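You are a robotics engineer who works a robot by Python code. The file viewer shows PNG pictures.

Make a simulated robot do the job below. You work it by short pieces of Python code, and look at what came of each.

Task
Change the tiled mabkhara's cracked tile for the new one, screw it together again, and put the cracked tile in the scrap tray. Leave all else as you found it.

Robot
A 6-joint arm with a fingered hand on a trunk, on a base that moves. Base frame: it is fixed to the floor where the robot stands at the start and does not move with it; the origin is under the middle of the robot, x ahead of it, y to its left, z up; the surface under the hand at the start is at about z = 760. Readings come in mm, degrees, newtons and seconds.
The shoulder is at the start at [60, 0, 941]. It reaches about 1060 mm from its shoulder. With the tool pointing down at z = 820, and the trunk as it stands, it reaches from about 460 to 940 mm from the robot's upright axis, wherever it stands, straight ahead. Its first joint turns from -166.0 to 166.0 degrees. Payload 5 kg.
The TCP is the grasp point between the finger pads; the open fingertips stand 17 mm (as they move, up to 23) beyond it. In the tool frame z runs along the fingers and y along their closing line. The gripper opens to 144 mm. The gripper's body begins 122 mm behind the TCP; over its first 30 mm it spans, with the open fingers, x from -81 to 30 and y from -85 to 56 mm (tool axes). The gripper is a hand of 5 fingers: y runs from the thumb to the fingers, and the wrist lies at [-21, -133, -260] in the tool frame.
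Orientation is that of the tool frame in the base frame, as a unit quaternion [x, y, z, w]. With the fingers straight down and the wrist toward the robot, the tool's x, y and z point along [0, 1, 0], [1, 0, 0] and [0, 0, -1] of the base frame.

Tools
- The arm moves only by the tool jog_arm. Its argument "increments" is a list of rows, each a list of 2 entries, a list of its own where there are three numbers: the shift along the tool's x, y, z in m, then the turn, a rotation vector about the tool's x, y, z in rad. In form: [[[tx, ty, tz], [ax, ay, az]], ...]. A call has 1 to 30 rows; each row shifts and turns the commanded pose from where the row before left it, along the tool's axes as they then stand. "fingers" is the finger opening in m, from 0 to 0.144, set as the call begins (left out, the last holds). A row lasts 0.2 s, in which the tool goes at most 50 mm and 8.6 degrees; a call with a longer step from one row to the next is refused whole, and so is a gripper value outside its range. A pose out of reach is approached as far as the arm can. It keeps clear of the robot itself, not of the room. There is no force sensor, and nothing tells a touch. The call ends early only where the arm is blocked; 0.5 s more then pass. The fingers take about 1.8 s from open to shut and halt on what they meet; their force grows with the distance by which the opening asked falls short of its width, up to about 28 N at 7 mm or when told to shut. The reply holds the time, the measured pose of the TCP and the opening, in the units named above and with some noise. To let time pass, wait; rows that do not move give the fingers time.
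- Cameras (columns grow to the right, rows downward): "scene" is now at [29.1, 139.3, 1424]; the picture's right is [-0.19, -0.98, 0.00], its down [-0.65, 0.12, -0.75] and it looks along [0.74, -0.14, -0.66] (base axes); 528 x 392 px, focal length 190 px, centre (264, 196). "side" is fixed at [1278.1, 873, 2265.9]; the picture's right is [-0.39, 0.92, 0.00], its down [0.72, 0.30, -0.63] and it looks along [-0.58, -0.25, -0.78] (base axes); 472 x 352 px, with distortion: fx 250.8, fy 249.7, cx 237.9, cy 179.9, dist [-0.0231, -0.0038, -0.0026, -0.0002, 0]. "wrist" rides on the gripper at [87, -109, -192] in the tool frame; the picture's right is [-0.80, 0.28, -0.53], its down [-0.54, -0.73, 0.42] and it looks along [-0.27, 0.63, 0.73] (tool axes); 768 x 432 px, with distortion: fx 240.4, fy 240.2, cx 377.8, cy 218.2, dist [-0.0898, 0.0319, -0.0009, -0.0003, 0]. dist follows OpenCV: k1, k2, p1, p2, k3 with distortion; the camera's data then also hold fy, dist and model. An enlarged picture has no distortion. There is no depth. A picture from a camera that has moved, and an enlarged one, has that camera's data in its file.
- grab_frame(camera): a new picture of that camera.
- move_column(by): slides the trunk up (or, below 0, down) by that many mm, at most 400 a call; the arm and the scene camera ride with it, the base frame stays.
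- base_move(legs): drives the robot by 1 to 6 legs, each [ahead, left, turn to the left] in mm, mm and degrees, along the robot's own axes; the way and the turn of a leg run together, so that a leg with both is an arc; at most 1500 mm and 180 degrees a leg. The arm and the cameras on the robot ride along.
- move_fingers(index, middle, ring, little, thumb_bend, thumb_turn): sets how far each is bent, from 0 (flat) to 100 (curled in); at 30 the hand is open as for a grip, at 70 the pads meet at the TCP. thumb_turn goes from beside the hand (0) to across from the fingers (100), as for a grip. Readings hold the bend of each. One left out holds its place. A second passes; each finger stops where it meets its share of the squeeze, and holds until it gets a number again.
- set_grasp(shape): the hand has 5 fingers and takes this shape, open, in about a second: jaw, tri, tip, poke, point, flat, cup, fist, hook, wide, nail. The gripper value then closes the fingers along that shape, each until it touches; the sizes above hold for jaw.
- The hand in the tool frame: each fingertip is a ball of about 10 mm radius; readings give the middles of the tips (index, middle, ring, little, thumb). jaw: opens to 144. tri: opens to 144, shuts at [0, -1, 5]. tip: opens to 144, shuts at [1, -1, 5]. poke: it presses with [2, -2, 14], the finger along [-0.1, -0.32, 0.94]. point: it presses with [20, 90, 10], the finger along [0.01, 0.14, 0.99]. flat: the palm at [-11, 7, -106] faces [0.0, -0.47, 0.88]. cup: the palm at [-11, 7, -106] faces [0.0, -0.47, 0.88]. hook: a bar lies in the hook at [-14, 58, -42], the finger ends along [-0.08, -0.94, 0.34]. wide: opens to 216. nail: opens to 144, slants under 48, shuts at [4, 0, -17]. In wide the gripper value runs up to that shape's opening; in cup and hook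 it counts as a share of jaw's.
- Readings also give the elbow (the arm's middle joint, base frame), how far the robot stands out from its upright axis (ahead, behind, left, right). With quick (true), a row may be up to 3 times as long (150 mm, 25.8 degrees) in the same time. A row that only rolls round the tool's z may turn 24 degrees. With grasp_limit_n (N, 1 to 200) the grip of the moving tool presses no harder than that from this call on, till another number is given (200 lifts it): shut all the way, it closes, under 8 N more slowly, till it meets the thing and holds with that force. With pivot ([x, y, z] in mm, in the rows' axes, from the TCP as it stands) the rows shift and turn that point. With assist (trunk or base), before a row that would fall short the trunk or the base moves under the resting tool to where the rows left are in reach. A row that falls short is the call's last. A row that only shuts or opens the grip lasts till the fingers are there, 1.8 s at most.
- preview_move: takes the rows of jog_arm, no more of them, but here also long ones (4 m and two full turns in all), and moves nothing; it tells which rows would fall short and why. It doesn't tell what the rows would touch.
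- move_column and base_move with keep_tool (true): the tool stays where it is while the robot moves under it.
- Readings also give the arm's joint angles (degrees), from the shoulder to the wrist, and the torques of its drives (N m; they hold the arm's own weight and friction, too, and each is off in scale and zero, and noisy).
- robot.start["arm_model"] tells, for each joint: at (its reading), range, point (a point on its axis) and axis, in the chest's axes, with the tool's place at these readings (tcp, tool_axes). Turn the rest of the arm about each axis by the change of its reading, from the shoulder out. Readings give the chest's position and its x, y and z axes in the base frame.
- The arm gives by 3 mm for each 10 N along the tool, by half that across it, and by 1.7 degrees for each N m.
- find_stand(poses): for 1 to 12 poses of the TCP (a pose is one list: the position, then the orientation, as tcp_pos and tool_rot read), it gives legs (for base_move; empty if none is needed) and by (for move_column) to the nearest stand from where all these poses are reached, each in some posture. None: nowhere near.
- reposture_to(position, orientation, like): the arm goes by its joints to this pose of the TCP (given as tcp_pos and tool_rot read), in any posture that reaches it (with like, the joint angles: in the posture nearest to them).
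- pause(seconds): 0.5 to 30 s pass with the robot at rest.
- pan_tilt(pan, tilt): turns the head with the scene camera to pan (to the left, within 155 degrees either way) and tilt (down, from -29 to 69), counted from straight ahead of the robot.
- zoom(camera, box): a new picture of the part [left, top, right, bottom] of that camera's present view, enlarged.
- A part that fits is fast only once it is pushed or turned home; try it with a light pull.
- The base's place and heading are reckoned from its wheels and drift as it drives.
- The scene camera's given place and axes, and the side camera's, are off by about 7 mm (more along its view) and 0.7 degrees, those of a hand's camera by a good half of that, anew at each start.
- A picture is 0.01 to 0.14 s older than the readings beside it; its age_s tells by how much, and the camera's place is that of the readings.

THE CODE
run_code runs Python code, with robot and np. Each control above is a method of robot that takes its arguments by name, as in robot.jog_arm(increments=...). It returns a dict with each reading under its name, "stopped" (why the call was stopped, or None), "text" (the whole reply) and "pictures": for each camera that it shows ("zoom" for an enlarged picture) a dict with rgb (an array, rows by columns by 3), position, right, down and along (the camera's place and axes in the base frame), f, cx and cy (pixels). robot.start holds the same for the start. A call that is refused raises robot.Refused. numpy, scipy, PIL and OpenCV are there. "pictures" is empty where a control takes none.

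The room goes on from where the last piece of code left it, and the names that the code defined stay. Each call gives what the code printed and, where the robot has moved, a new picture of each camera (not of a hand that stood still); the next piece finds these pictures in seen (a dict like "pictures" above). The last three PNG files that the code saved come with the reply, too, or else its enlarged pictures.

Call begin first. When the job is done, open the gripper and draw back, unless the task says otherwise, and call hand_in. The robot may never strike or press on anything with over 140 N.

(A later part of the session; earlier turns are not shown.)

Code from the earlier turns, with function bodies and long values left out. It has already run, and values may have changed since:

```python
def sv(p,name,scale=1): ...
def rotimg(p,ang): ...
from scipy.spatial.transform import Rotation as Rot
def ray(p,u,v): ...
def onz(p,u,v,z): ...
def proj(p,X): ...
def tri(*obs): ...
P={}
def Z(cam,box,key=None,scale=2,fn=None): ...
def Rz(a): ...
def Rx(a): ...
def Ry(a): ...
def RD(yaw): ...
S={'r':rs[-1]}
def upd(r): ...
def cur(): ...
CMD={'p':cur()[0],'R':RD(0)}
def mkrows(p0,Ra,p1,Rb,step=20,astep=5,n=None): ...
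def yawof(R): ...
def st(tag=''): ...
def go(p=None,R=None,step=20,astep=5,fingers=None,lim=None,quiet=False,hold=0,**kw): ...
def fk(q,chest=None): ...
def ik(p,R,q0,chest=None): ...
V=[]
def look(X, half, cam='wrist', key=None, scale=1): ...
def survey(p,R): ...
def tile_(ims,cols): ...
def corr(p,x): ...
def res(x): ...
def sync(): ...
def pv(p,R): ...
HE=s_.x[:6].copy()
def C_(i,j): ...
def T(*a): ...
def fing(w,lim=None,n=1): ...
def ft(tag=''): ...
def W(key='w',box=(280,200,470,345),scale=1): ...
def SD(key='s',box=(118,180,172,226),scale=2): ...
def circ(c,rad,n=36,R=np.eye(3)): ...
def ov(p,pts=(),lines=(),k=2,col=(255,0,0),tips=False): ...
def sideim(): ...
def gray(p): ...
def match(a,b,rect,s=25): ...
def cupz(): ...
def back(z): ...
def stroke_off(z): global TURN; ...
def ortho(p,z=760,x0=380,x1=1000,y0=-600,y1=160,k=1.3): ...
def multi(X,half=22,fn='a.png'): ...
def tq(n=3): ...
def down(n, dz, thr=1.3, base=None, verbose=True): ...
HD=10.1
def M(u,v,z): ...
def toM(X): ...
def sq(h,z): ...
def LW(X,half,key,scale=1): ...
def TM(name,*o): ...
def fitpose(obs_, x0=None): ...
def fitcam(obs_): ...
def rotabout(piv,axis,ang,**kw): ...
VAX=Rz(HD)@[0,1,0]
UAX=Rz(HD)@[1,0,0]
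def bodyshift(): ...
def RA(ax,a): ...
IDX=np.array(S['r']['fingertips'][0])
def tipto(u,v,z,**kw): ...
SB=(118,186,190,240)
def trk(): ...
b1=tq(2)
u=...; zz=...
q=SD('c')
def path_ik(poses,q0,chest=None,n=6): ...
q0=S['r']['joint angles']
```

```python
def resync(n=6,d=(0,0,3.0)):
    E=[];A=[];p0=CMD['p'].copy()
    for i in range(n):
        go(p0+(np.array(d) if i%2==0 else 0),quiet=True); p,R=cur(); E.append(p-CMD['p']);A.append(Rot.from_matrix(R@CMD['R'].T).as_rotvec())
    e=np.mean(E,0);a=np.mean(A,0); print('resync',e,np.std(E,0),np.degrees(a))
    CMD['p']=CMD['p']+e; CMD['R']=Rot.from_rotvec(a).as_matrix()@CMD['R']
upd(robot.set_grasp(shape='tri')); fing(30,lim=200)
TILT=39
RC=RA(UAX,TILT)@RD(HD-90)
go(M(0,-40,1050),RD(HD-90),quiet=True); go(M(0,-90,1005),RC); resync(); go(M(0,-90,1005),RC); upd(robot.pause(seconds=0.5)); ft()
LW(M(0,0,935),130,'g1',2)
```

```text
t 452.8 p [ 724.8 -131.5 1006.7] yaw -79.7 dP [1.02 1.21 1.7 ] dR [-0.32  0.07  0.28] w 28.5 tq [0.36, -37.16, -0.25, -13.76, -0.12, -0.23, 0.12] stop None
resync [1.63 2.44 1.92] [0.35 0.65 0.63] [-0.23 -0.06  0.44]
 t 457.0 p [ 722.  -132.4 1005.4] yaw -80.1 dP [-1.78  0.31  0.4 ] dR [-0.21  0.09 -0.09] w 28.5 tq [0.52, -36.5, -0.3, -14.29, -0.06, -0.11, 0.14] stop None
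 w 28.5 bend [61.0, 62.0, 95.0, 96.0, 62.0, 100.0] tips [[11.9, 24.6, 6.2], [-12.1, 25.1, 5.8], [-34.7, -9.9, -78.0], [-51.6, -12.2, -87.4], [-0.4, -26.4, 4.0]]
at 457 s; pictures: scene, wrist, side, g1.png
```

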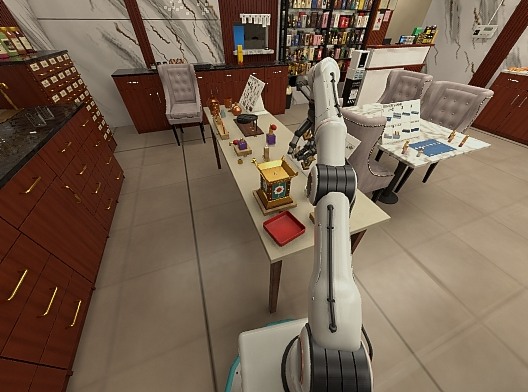

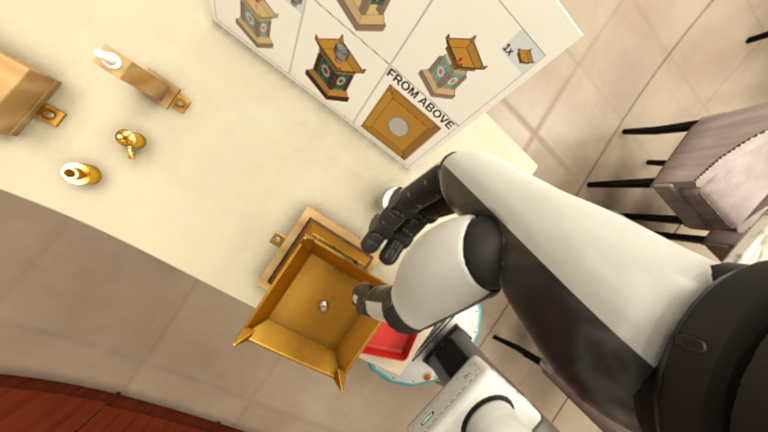

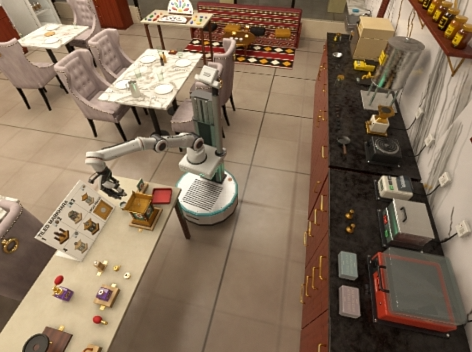

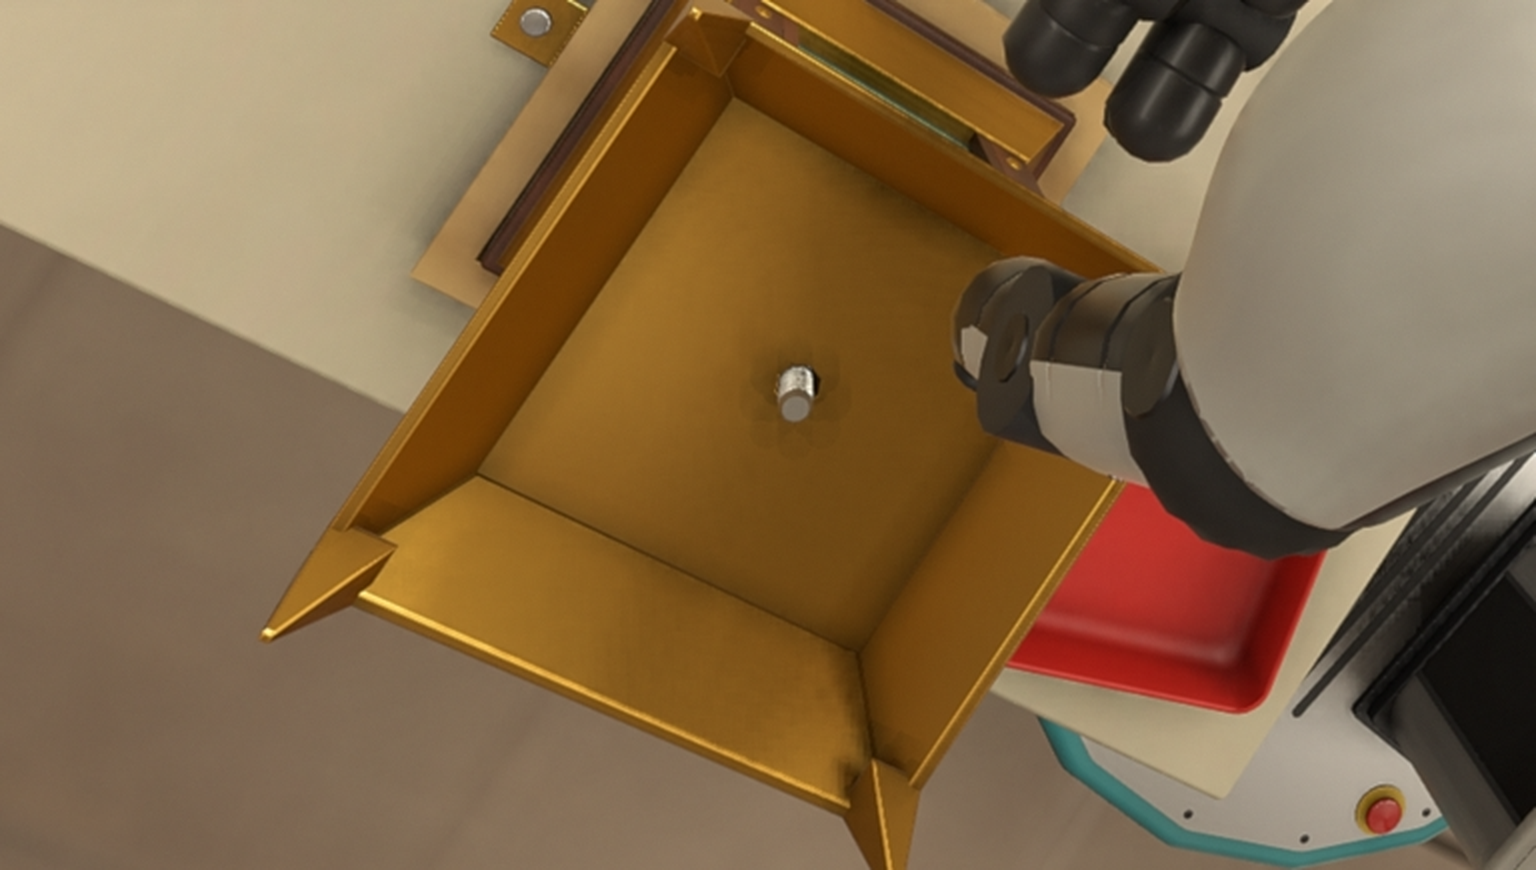

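```python
As=[];ts=[]
for v in V:
    p=corr(v[0],HE);Rt=v[0]['R'];As.append(Rt.T@np.array([p['right'],p['down'],p['along']]).T);ts.append(Rt.T@(p['position']-v[0]['tcp']))
CAM_R=Rot.from_matrix(As).mean().as_matrix();CAM_t=np.mean(ts,0);print(CAM_t,np.std(ts,0))
def atpose(p,pos,R):
    q=dict(p);q['position']=pos+R@CAM_t;q['right'],q['down'],q['along']=(R@CAM_R).T;q['tcp']=np.array(pos);q['R']=R;return q
def atcmd(p): return atpose(p,CMD['p'].copy(),CMD['R'].copy())
for w in (P['g1'],atcmd(P['g1'])):
    print(fitpose([(w,(50,-50,923),733,95),(w,(50,50,923),477,474),(w,(-50,50,923),860,652),(w,(70.7,70.7,963.5),266,637),(w,(70.7,-70.7,963.5),696,13),(w,(0,0,923),798,382)]),toM(onz(w,796,406,934)))
# wall point
ws=np.array([0,-np.sin(np.radians(38.5)),np.cos(np.radians(38.5))]); wn=np.array([0,-np.cos(np.radians(38.5)),-np.sin(np.radians(38.5))])
WP=np.array([0,-50,923.])+14*ws+1.4*wn; print(WP)
GP=M(*WP)-RC@np.array([0,1.5,5.0]); print(GP)
go(GP-RC[:,2]*45,RC,step=10); upd(robot.pause(seconds=0.5))
w=atcmd(W(None,(240,200,470,400),2)); P['g2']=w; sv(ov(w,lines=[sq(50,923),sq(71,946)],k=1,tips=True),'a.png'); multi(M(0,-50,940),28,'b.png')
```

```text
[  84.23 -107.53 -192.  ] [1.1  0.85 0.71]
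(array([-2.63, -2.41,  0.83, -0.09, -0.7 , -0.06]), np.float64(1.573107216341174)) [ -1.93  -2.15 934.  ]
(array([-1.33, -1.61,  1.26,  0.16, -0.78,  0.05]), np.float64(1.5731072163215991)) [ -0.77  -1.2  934.  ]
[  0.   -59.81 933.08]
[ 718.84 -104.93  937.91]
 t 458.7 p [ 723.  -133.   972.1] yaw -80.0 dP [-0.8  -0.19 -0.79] dR [-0.2  -0.02 -0.12] w 28.5 tq [-0.39, -35.88, -0.2, -14.58, -0.03, -0.11, 0.1] stop None
at 459 s; pictures: scene, wrist, side, a.png, b.png
```

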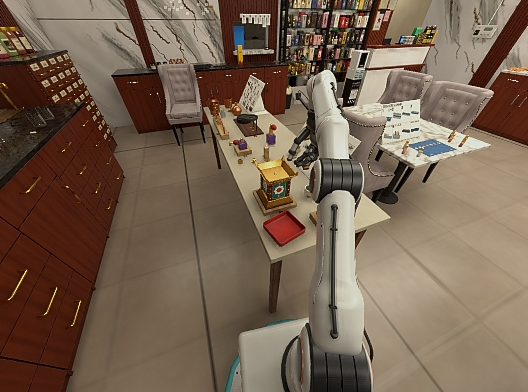

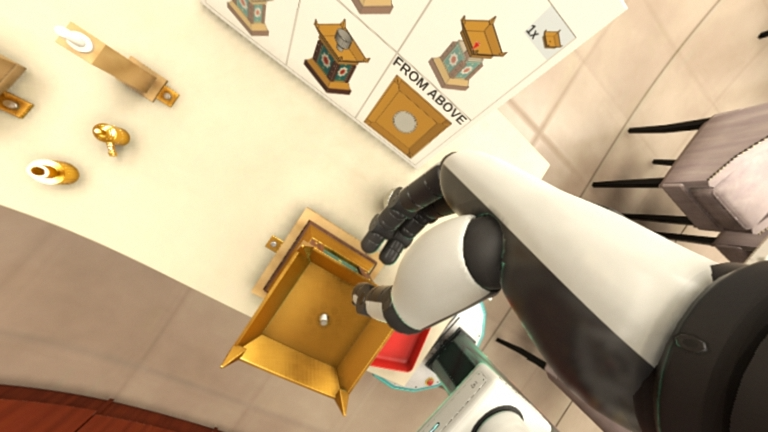

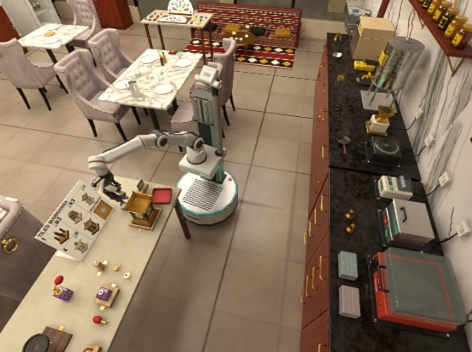

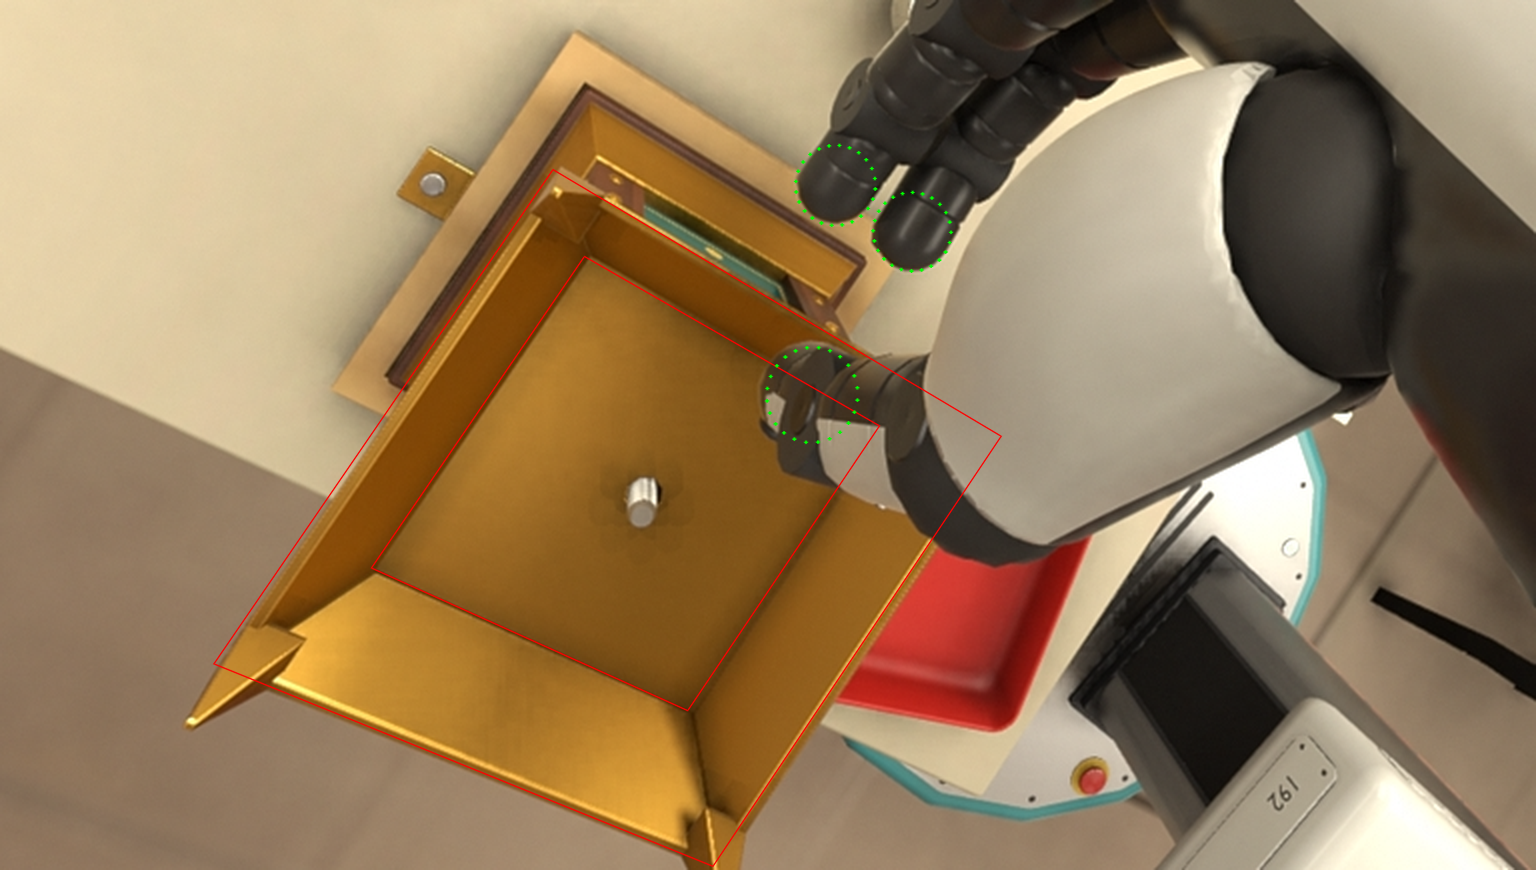

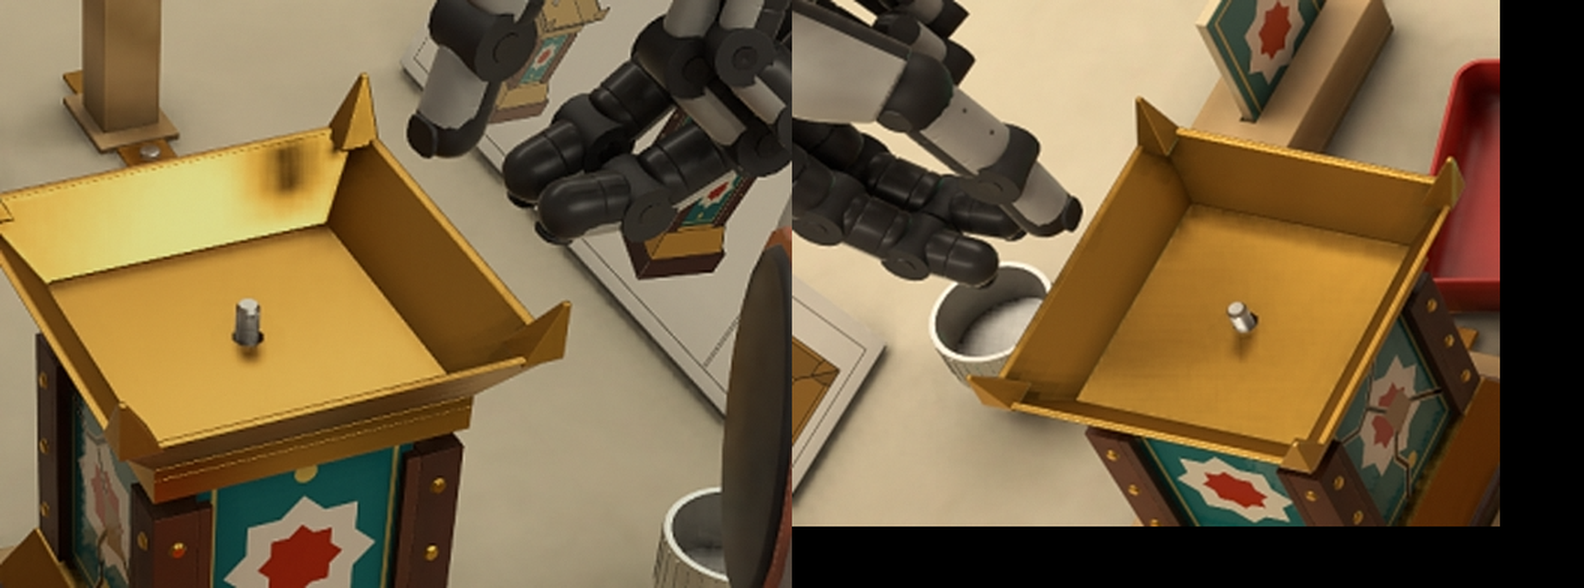

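```python
GP=M(*(WP+[-1.3,-1.0,0.3]))-RC@np.array([0,1.5,5.0])
ref=SD(None)
def trk():
    q=SD(None); return match(ref,q,(410,485,480,535),s=30)[0].round(1),match(ref,q,(570,210,610,270),s=30)[0].round(1),match(ref,q,(450,540,530,640),s=30)[0].round(1)
b1=tq(2)
go(GP,RC,step=5); print(trk(),tq(2)-b1)
P['g3']=atcmd(W(None,(240,200,470,410),2))
for w_ in (16,10,6):
    fing(w_,lim=200); upd(robot.pause(seconds=0.5)); ft(); a=trk(); print(a,(tq(2)-b1)[[0,1,3,4,5]])
    if max(np.abs(a[0]).max(),np.abs(a[2]).max())>3: break
w=atcmd(W(None,(240,200,470,410),2)); sv(ov(w,lines=[sq(50,923),sq(71,946)],k=1,tips=True),'a.png'); multi(M(0,-50,940),28,'b.png')
```

```text
t 461.9 p [ 717.8 -106.6  938.4] yaw -80.0 dP [ 0.07 -0.45  0.19] dR [-0.2  -0.02 -0.12] w 28.5 tq [-0.12, -35.13, -0.09, -16.14, -0.25, -0.07, 0.1] stop None
(array([ 0., -0.], dtype=float32), array([ 0. , -0.1], dtype=float32), array([0., 0.], dtype=float32)) [ 0.07  1.14  0.15 -0.7  -0.02  0.05 -0.01]
 w 13.6 bend [65.0, 66.0, 95.0, 96.0, 66.0, 100.0] tips [[11.5, 17.1, 5.8], [-12.1, 18.0, 6.0], [-35.5, -10.1, -79.1], [-51.6, -12.2, -87.4], [0.4, -19.5, 4.6]]
(array([ 0., -0.], dtype=float32), array([ 0., -0.], dtype=float32), array([0., 0.], dtype=float32)) [ 0.27  1.65 -0.49  0.03  0.03]
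 w 10.4 bend [68.0, 68.0, 96.0, 97.0, 67.0, 100.0] tips [[12.7, 12.6, 6.1], [-12.0, 13.1, 4.6], [-35.0, -10.2, -80.8], [-51.7, -10.2, -89.6], [-0.6, -14.0, 3.6]]
(array([-0.4, -0.1], dtype=float32), array([-0.3, -0.2], dtype=float32), array([0., 0.], dtype=float32)) [ 0.19  1.62 -0.5   0.03  0.05]
 w 5.6 bend [69.0, 69.0, 100.0, 100.0, 69.0, 100.0] tips [[12.1, 12.8, 5.6], [-12.1, 12.0, 5.6], [-36.6, -8.4, -88.4], [-51.5, -10.2, -96.1], [0.0, -11.1, 2.7]]
(array([-2.4,  0.3], dtype=float32), array([-1.2,  0.8], dtype=float32), array([0., 0.], dtype=float32)) [-0.26  1.53 -0.21  0.21  0.14]
at 469 s; pictures: scene, wrist, side, a.png, b.png
```

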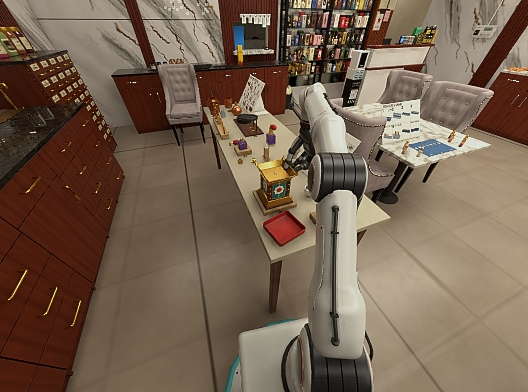

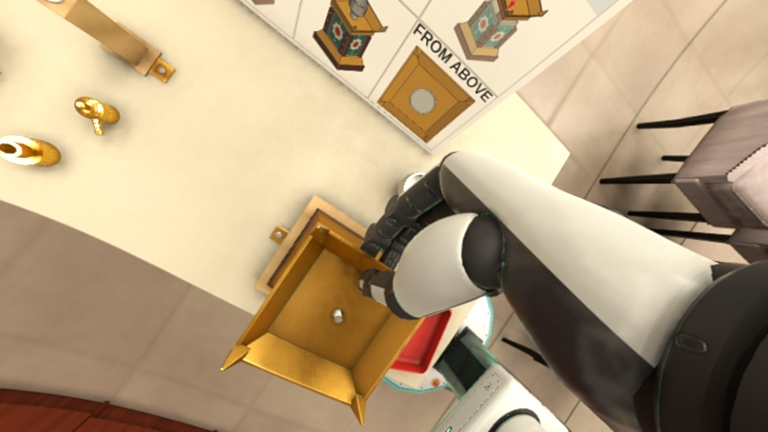

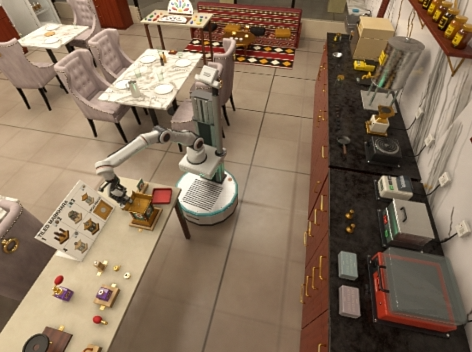

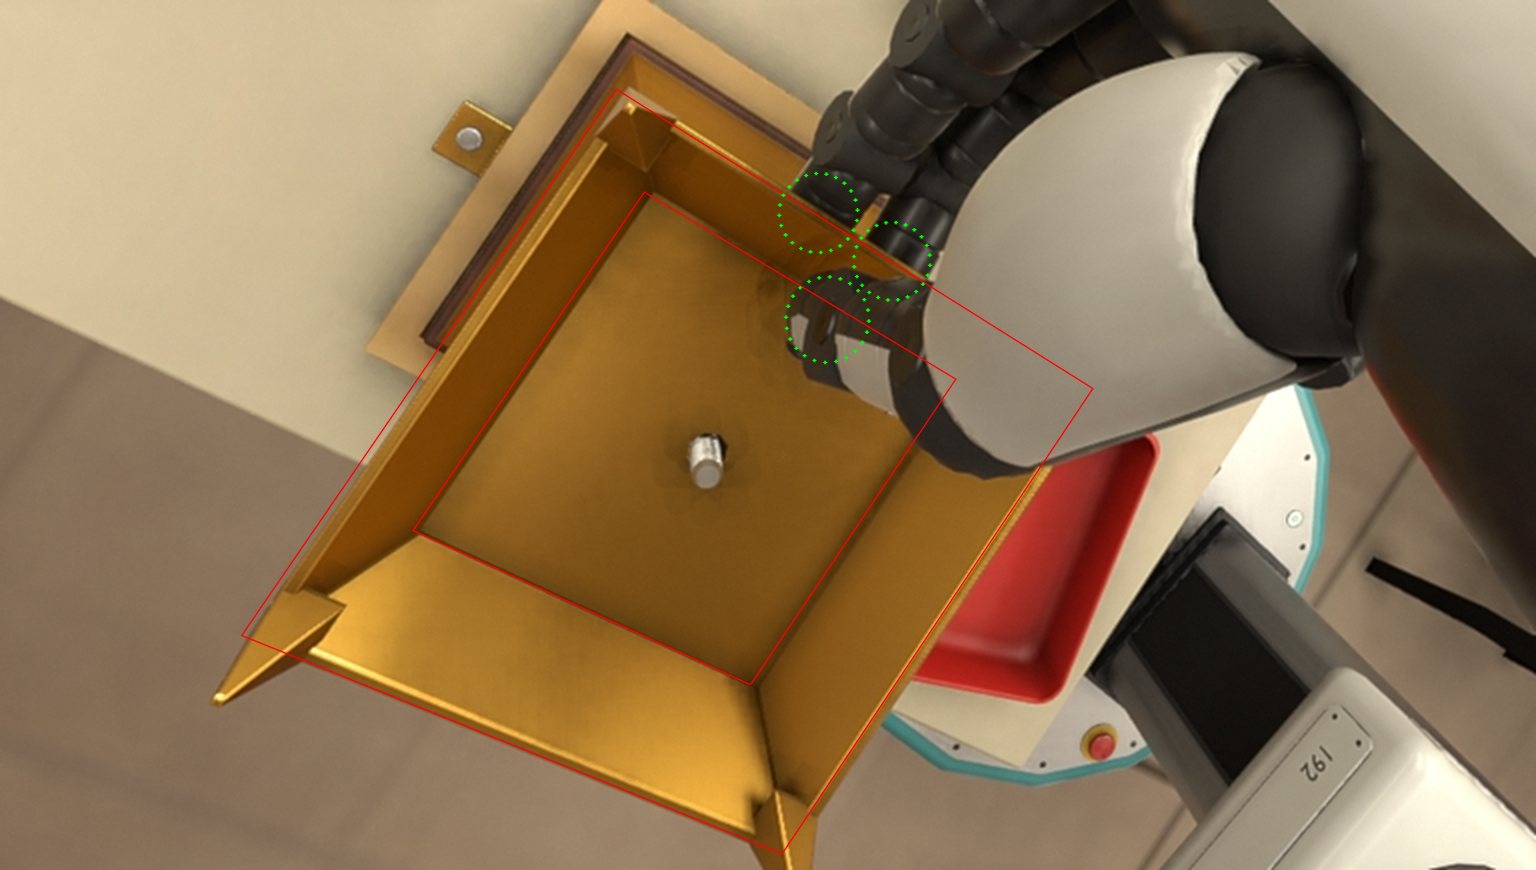

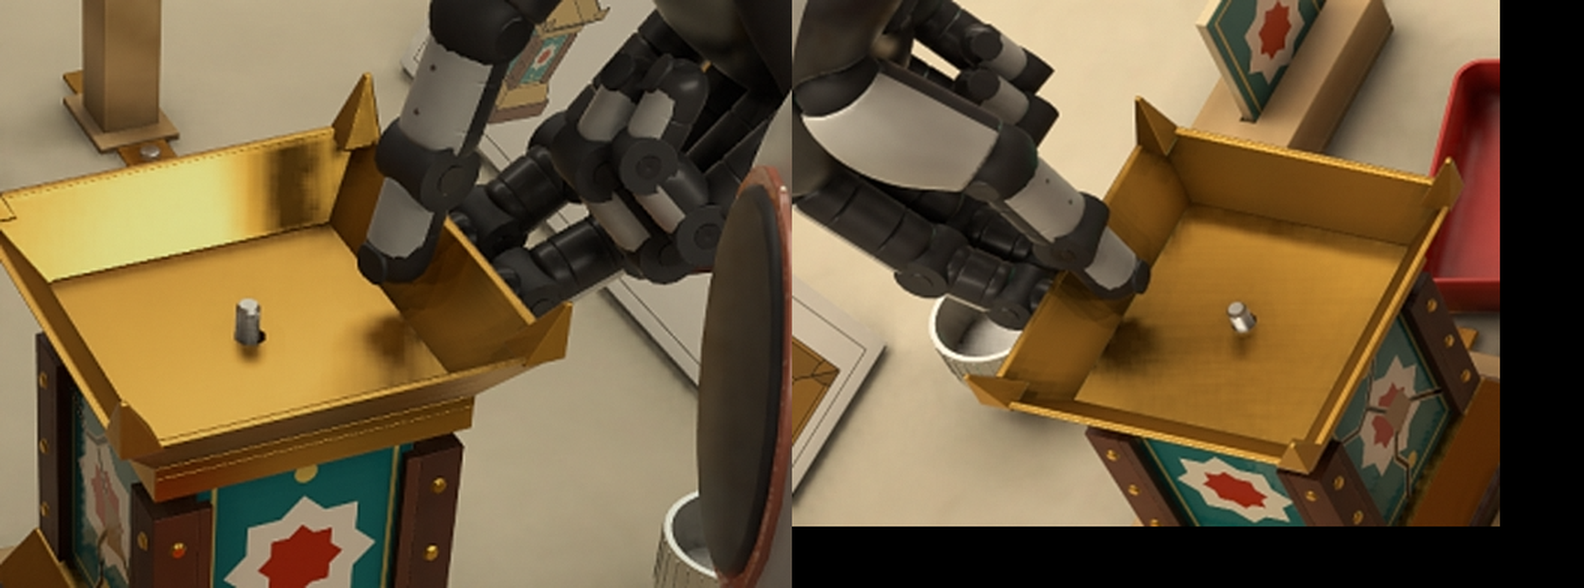

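```python
fing(0,lim=200); upd(robot.pause(seconds=0.5)); ft(); print(trk(),(tq(2)-b1)[[0,1,3,4,5]])
P['g4']=atcmd(W(None,(240,200,470,410),2))
a=trk()
if np.abs(a[2]).max()<1.5:
  for i in range(3):
    go(CMD['p']+[0,0,2],step=1,quiet=True); a=trk(); print(a,(tq(2)-b1)[[0,1,3,4,5]],S['r']['width'])
    if np.abs(a[2]).max()>1.5 or S['r']['width']<0.5: break
ft()
w=atcmd(W(None,(240,200,470,410),2)); P['g5']=w; sv(w,'a.png'); multi(M(0,-20,935),28,'b.png')
```

```text
w 1.6 bend [70.0, 70.0, 100.0, 100.0, 71.0, 100.0] tips [[11.2, 9.8, 4.8], [-12.0, 10.2, 3.6], [-35.2, -8.1, -90.7], [-51.0, -9.8, -98.8], [0.1, -8.4, 3.0]]
(array([-0.3, -0.3], dtype=float32), array([-0.5,  0.8], dtype=float32), array([-0.,  0.], dtype=float32)) [ 0.98  0.39 -1.1  -0.24 -0.11]
(array([2.1, 0.9], dtype=float32), array([0.8, 2.2], dtype=float32), array([-0.,  0.], dtype=float32)) [ 1.67  0.22 -1.38 -0.51 -0.28] 1.6
(array([4.1, 3.3], dtype=float32), array([1.8, 4.2], dtype=float32), array([-0.,  0.], dtype=float32)) [ 1.98 -0.22 -2.   -0.66 -0.36] 1.6
(array([5.8, 4.3], dtype=float32), array([2.3, 4.5], dtype=float32), array([-0., -0.], dtype=float32)) [ 1.99 -0.2  -1.82 -0.58 -0.31] 1.7
 w 1.7 bend [70.0, 70.0, 100.0, 100.0, 70.0, 100.0] tips [[11.2, 9.8, 4.8], [-12.0, 10.2, 3.6], [-36.3, -7.2, -93.3], [-52.9, -7.9, -99.8], [0.1, -8.4, 3.0]]
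at 475 s; pictures: scene, wrist, side, a.png, b.png
```

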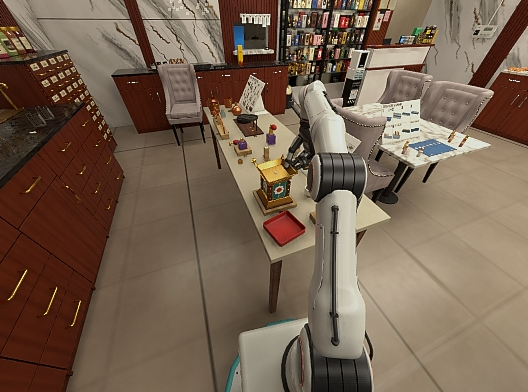

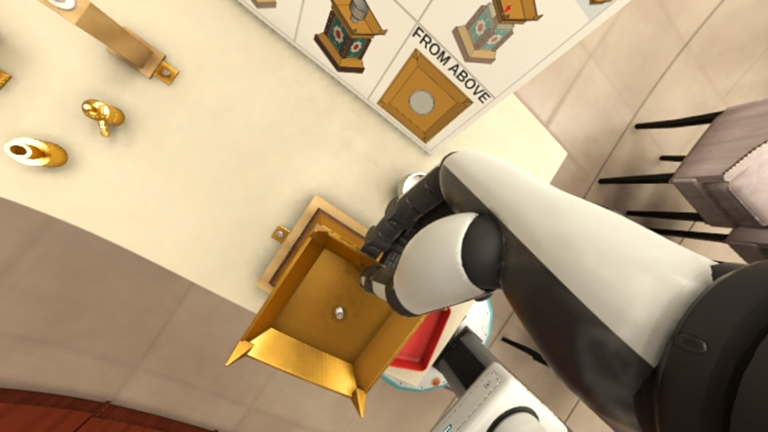

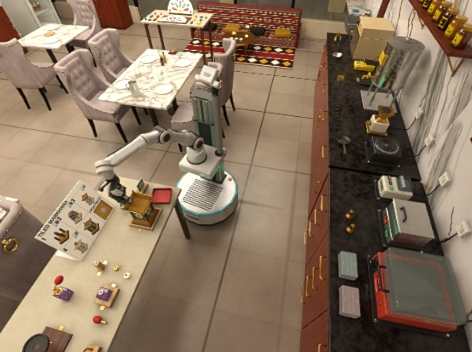

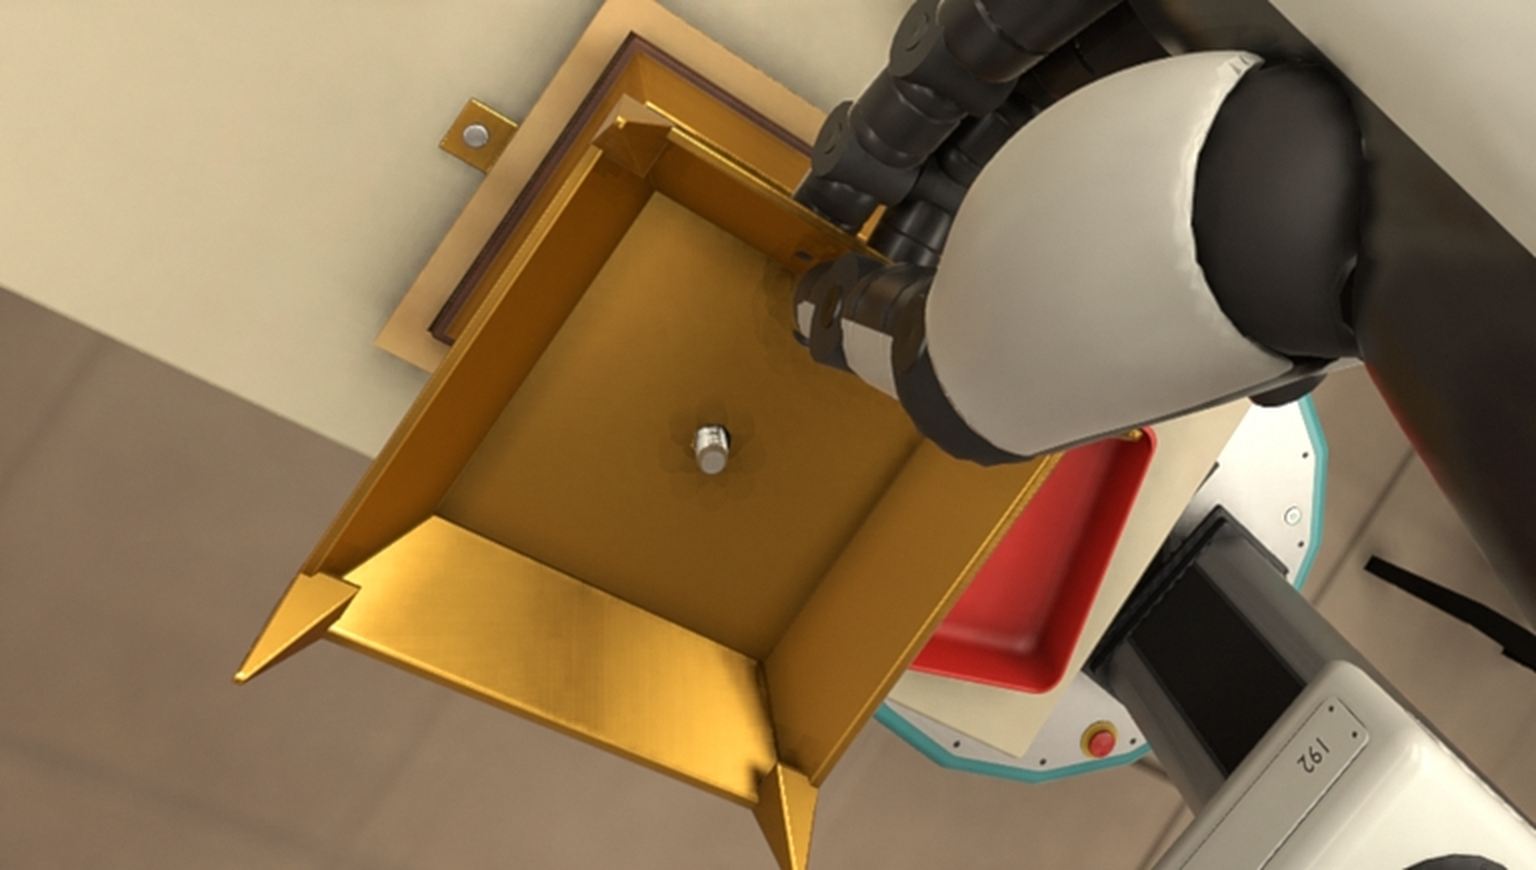

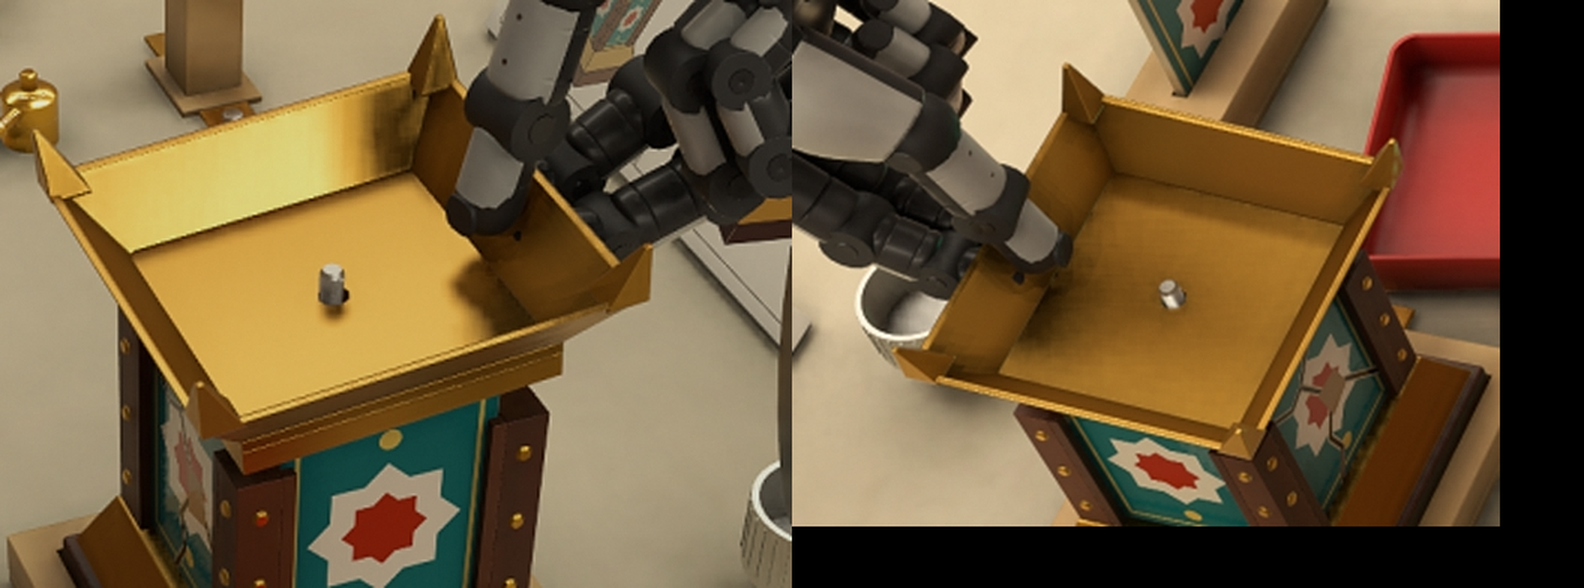

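```python
def crownfit(w,FR,FL,NL,hFL,hFR=None,hole=None,hNL=None):
    o=[(w,(50,-50,923),*FR),(w,(50,50,923),*FL),(w,(-50,50,923),*NL),(w,(70.7,70.7,963.5),*hFL)]
    if hFR: o.append((w,(70.7,-70.7,963.5),*hFR))
    if hNL: o.append((w,(-70.7,70.7,963.5),*hNL))
    if hole: o.append((w,(0,0,923),*hole))
    x,e=fitpose(o); print('crown',x,round(e,1)); return x
crownfit(P['g5'],(657,192),(436,515),(762,661),(239,680),(620,122),(713,441))
def grip_pt(): return CMD['p']+CMD['R']@[0,1,4]
go(CMD['p']+1.5*VAX,quiet=True); print(trk(),(tq(2)-b1)[[0,1,3,4,5]])
for i in range(4):
    rotabout(grip_pt(),UAX,2,astep=1,quiet=True); a=trk(); print(a,(tq(2)-b1)[[0,1,3,4,5]],S['r']['width'])
    if np.abs(a[2]).max()>1.5 or S['r']['width']<0.5: break
ft()
WB=(235,205,470,425)
w=atcmd(W(None,WB,2)); P['g6']=w; sv(w,'a.png'); multi(M(0,-20,935),28,'b.png')
```

```text
crown [-2.97 -2.18  2.95 -4.46 -0.56  0.49] 0.7
(array([7. , 4.3], dtype=float32), array([2.1, 4.1], dtype=float32), array([ 0., -0.], dtype=float32)) [ 0.67  0.2  -1.41 -0.13  0.02]
(array([6.6, 3.3], dtype=float32), array([2.6, 4. ], dtype=float32), array([ 0., -0.], dtype=float32)) [ 1.29 -0.75 -1.59 -0.02  0.05] 1.7
(array([5.4, 0.6], dtype=float32), array([2.6, 3.2], dtype=float32), array([ 0., -0.], dtype=float32)) [ 0.5  -0.39 -1.36  0.39  0.41] 0.4
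 w 0.4 bend [70.0, 70.0, 100.0, 100.0, 71.0, 100.0] tips [[11.1, 9.4, 5.1], [-12.0, 10.2, 3.6], [-36.3, -7.2, -93.3], [-52.9, -7.9, -99.8], [-1.2, -7.6, 3.8]]
at 478 s; pictures: scene, wrist, side, a.png, b.png
```

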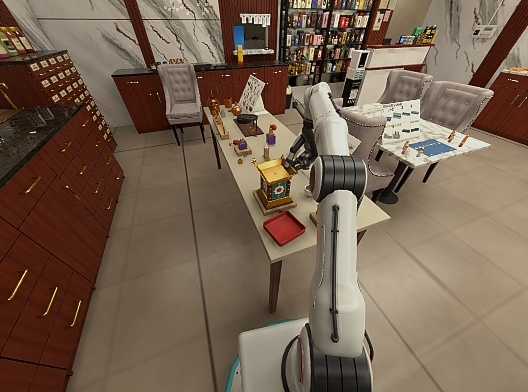

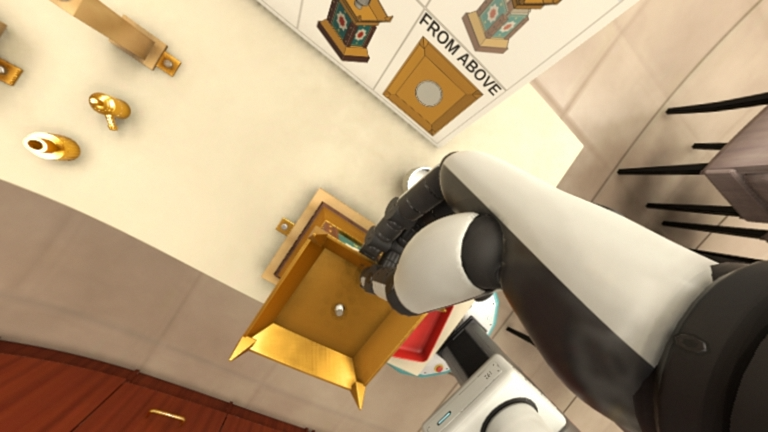

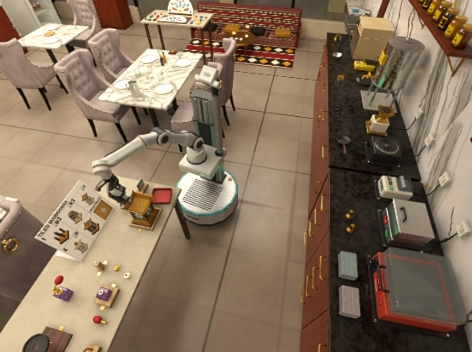

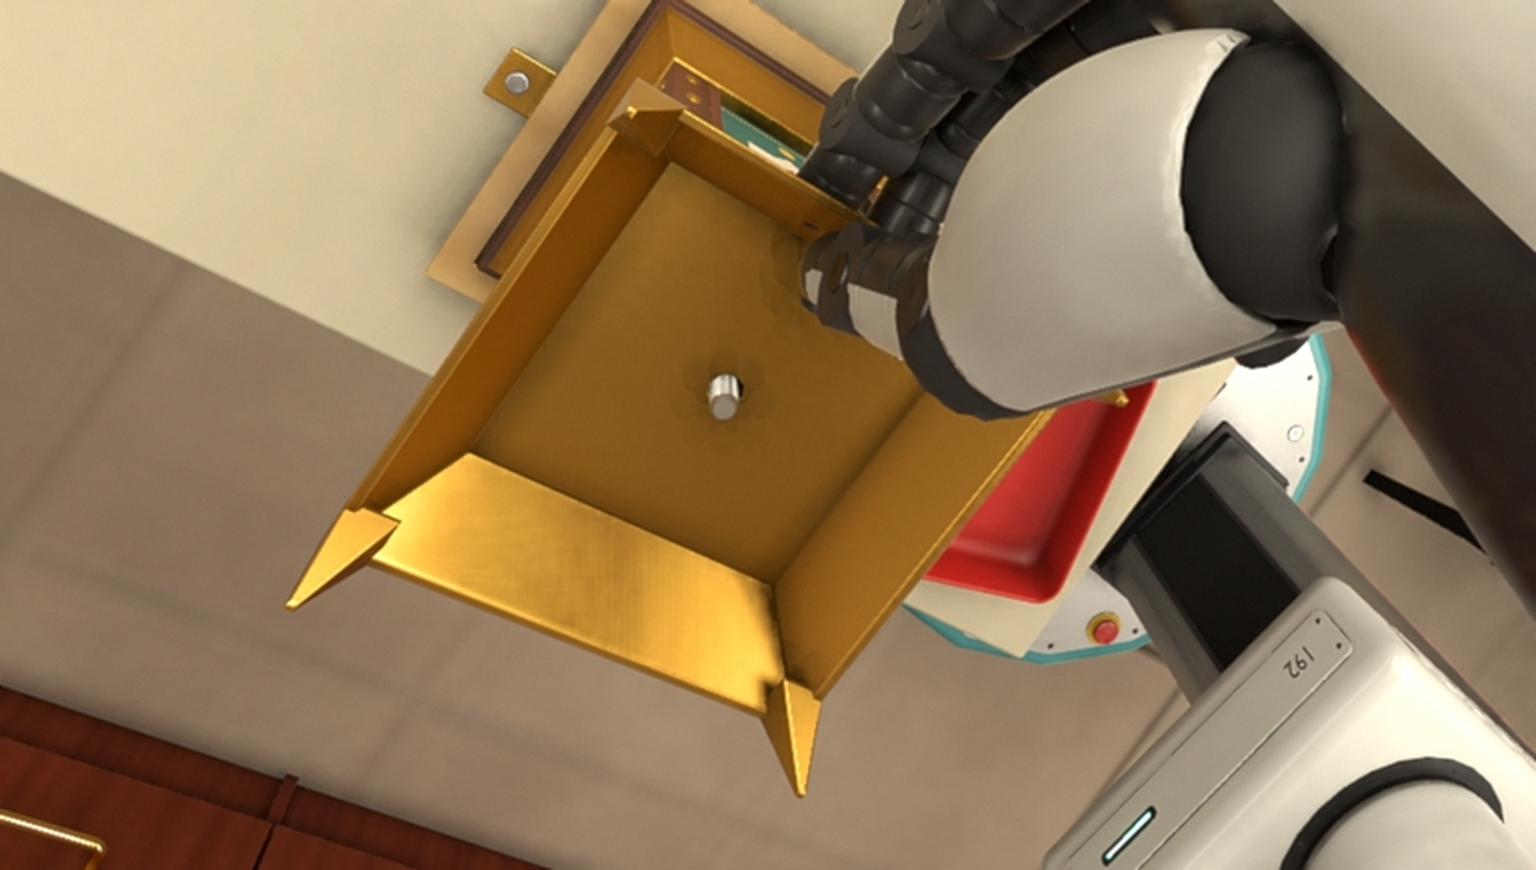

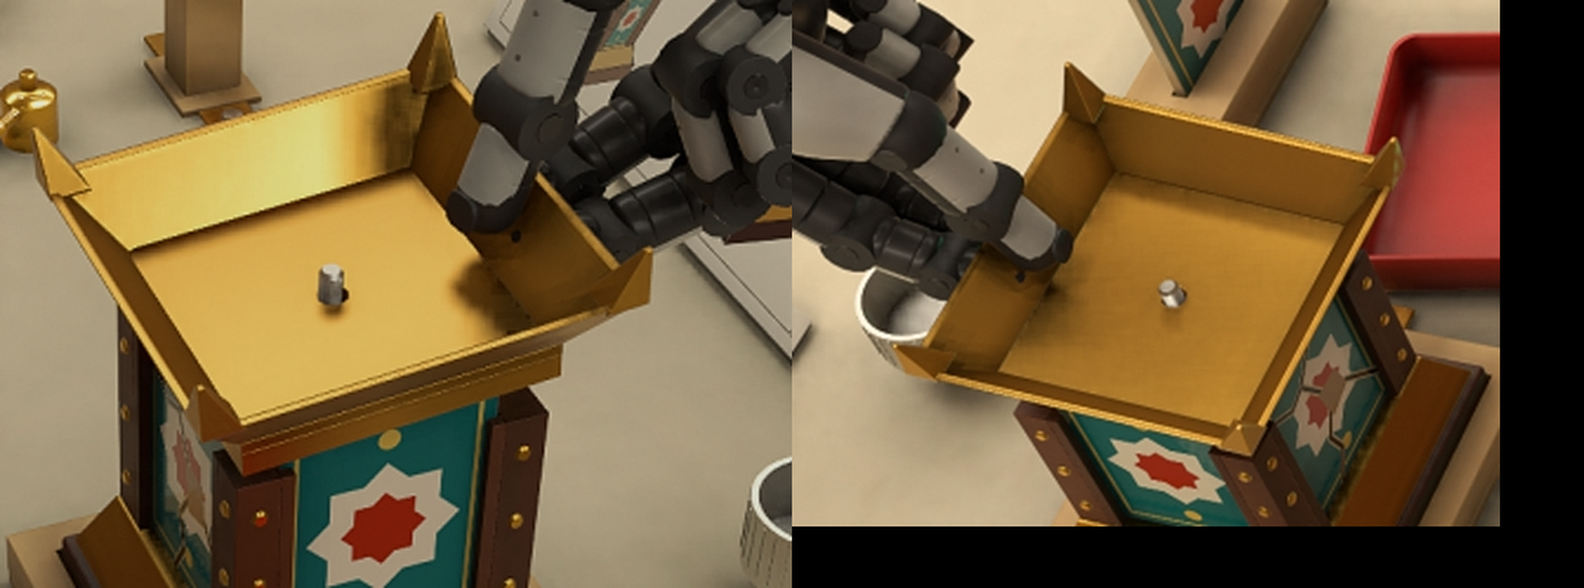

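```python
crownfit(P['g6'],(672,160),(470,454),(774,586),(291,607),(631,114),(727,387),(801,796))
for t in (50,55,60):
    Rc=RA(UAX,t)@RD(HD-90); print(t,path_ik([(M(0,-62,944),Rc),(M(0,-62,985),Rc)],S['r']['joint angles']))
go(CMD['p']+1.0*UAX,quiet=True)
for i in range(4):
    rotabout(grip_pt(),UAX,2,astep=1,quiet=True); a=trk(); print(a,(tq(2)-b1)[[0,1,3,4,5]],S['r']['width'],np.array(S['r']['fingertips'])[[0,1,4]].tolist())
    if np.abs(a[2]).max()>1.5 or a[0][1]<-8: break
w=atcmd(W(None,WB,2)); P['g7']=w; sv(w,'a.png'); multi(M(0,-20,935),28,'b.png')
```

```text
crown [-3.06 -0.83  3.63 -4.83 -1.26  0.71] 2.0
50 [(array([ 18.,  47.,   0.,  40., -31., 123.,  20.]), np.float64(0.0)), (array([ 18.,  51.,   0.,  28., -40., 137.,  13.]), np.float64(0.0))]
55 [(array([ 20.,  50.,   0.,  36., -30., 129.,  16.]), np.float64(0.0)), (array([ 20.,  56.,   0.,  20., -43., 148.,   5.]), np.float64(0.0))]
60 [(array([ 22.,  54.,   0.,  31., -30., 135.,  12.]), np.float64(0.0)), (array([ 22.,  62.,   0.,  12., -49., 160.,  -4.]), np.float64(2.9))]
(array([6. , 1.1], dtype=float32), array([2.2, 4. ], dtype=float32), array([ 0. , -0.1], dtype=float32)) [ 0.1  -1.28 -0.92  0.75  0.48] 0.4 [[11.1, 9.4, 5.1], [-12.0, 10.2, 3.6], [-1.1, -8.6, 3.8]]
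(array([ 4.8, -1.9], dtype=float32), array([2.2, 1.3], dtype=float32), array([-0., -0.], dtype=float32)) [-0.06 -1.22 -1.11  0.81  0.77] 1.5 [[12.3, 8.4, 5.4], [-14.1, 10.2, 4.2], [-1.1, -8.6, 3.8]]
(array([ 0.8, -4.4], dtype=float32), array([ 0.4, -0.2], dtype=float32), array([-0., -0.], dtype=float32)) [ 0.24 -1.99 -1.18  1.03  0.88] 1.6 [[12.3, 8.4, 5.4], [-14.1, 10.2, 4.2], [-1.1, -8.6, 3.8]]
(array([-0. , -9.8], dtype=float32), array([ 0.1, -5.9], dtype=float32), array([-0., -0.], dtype=float32)) [ 0.25 -1.96 -0.61  1.18  0.92] 1.6 [[12.3, 8.4, 5.4], [-14.1, 10.2, 4.2], [-1.1, -8.6, 3.8]]
at 484 s; pictures: scene, wrist, side, a.png, b.png
```

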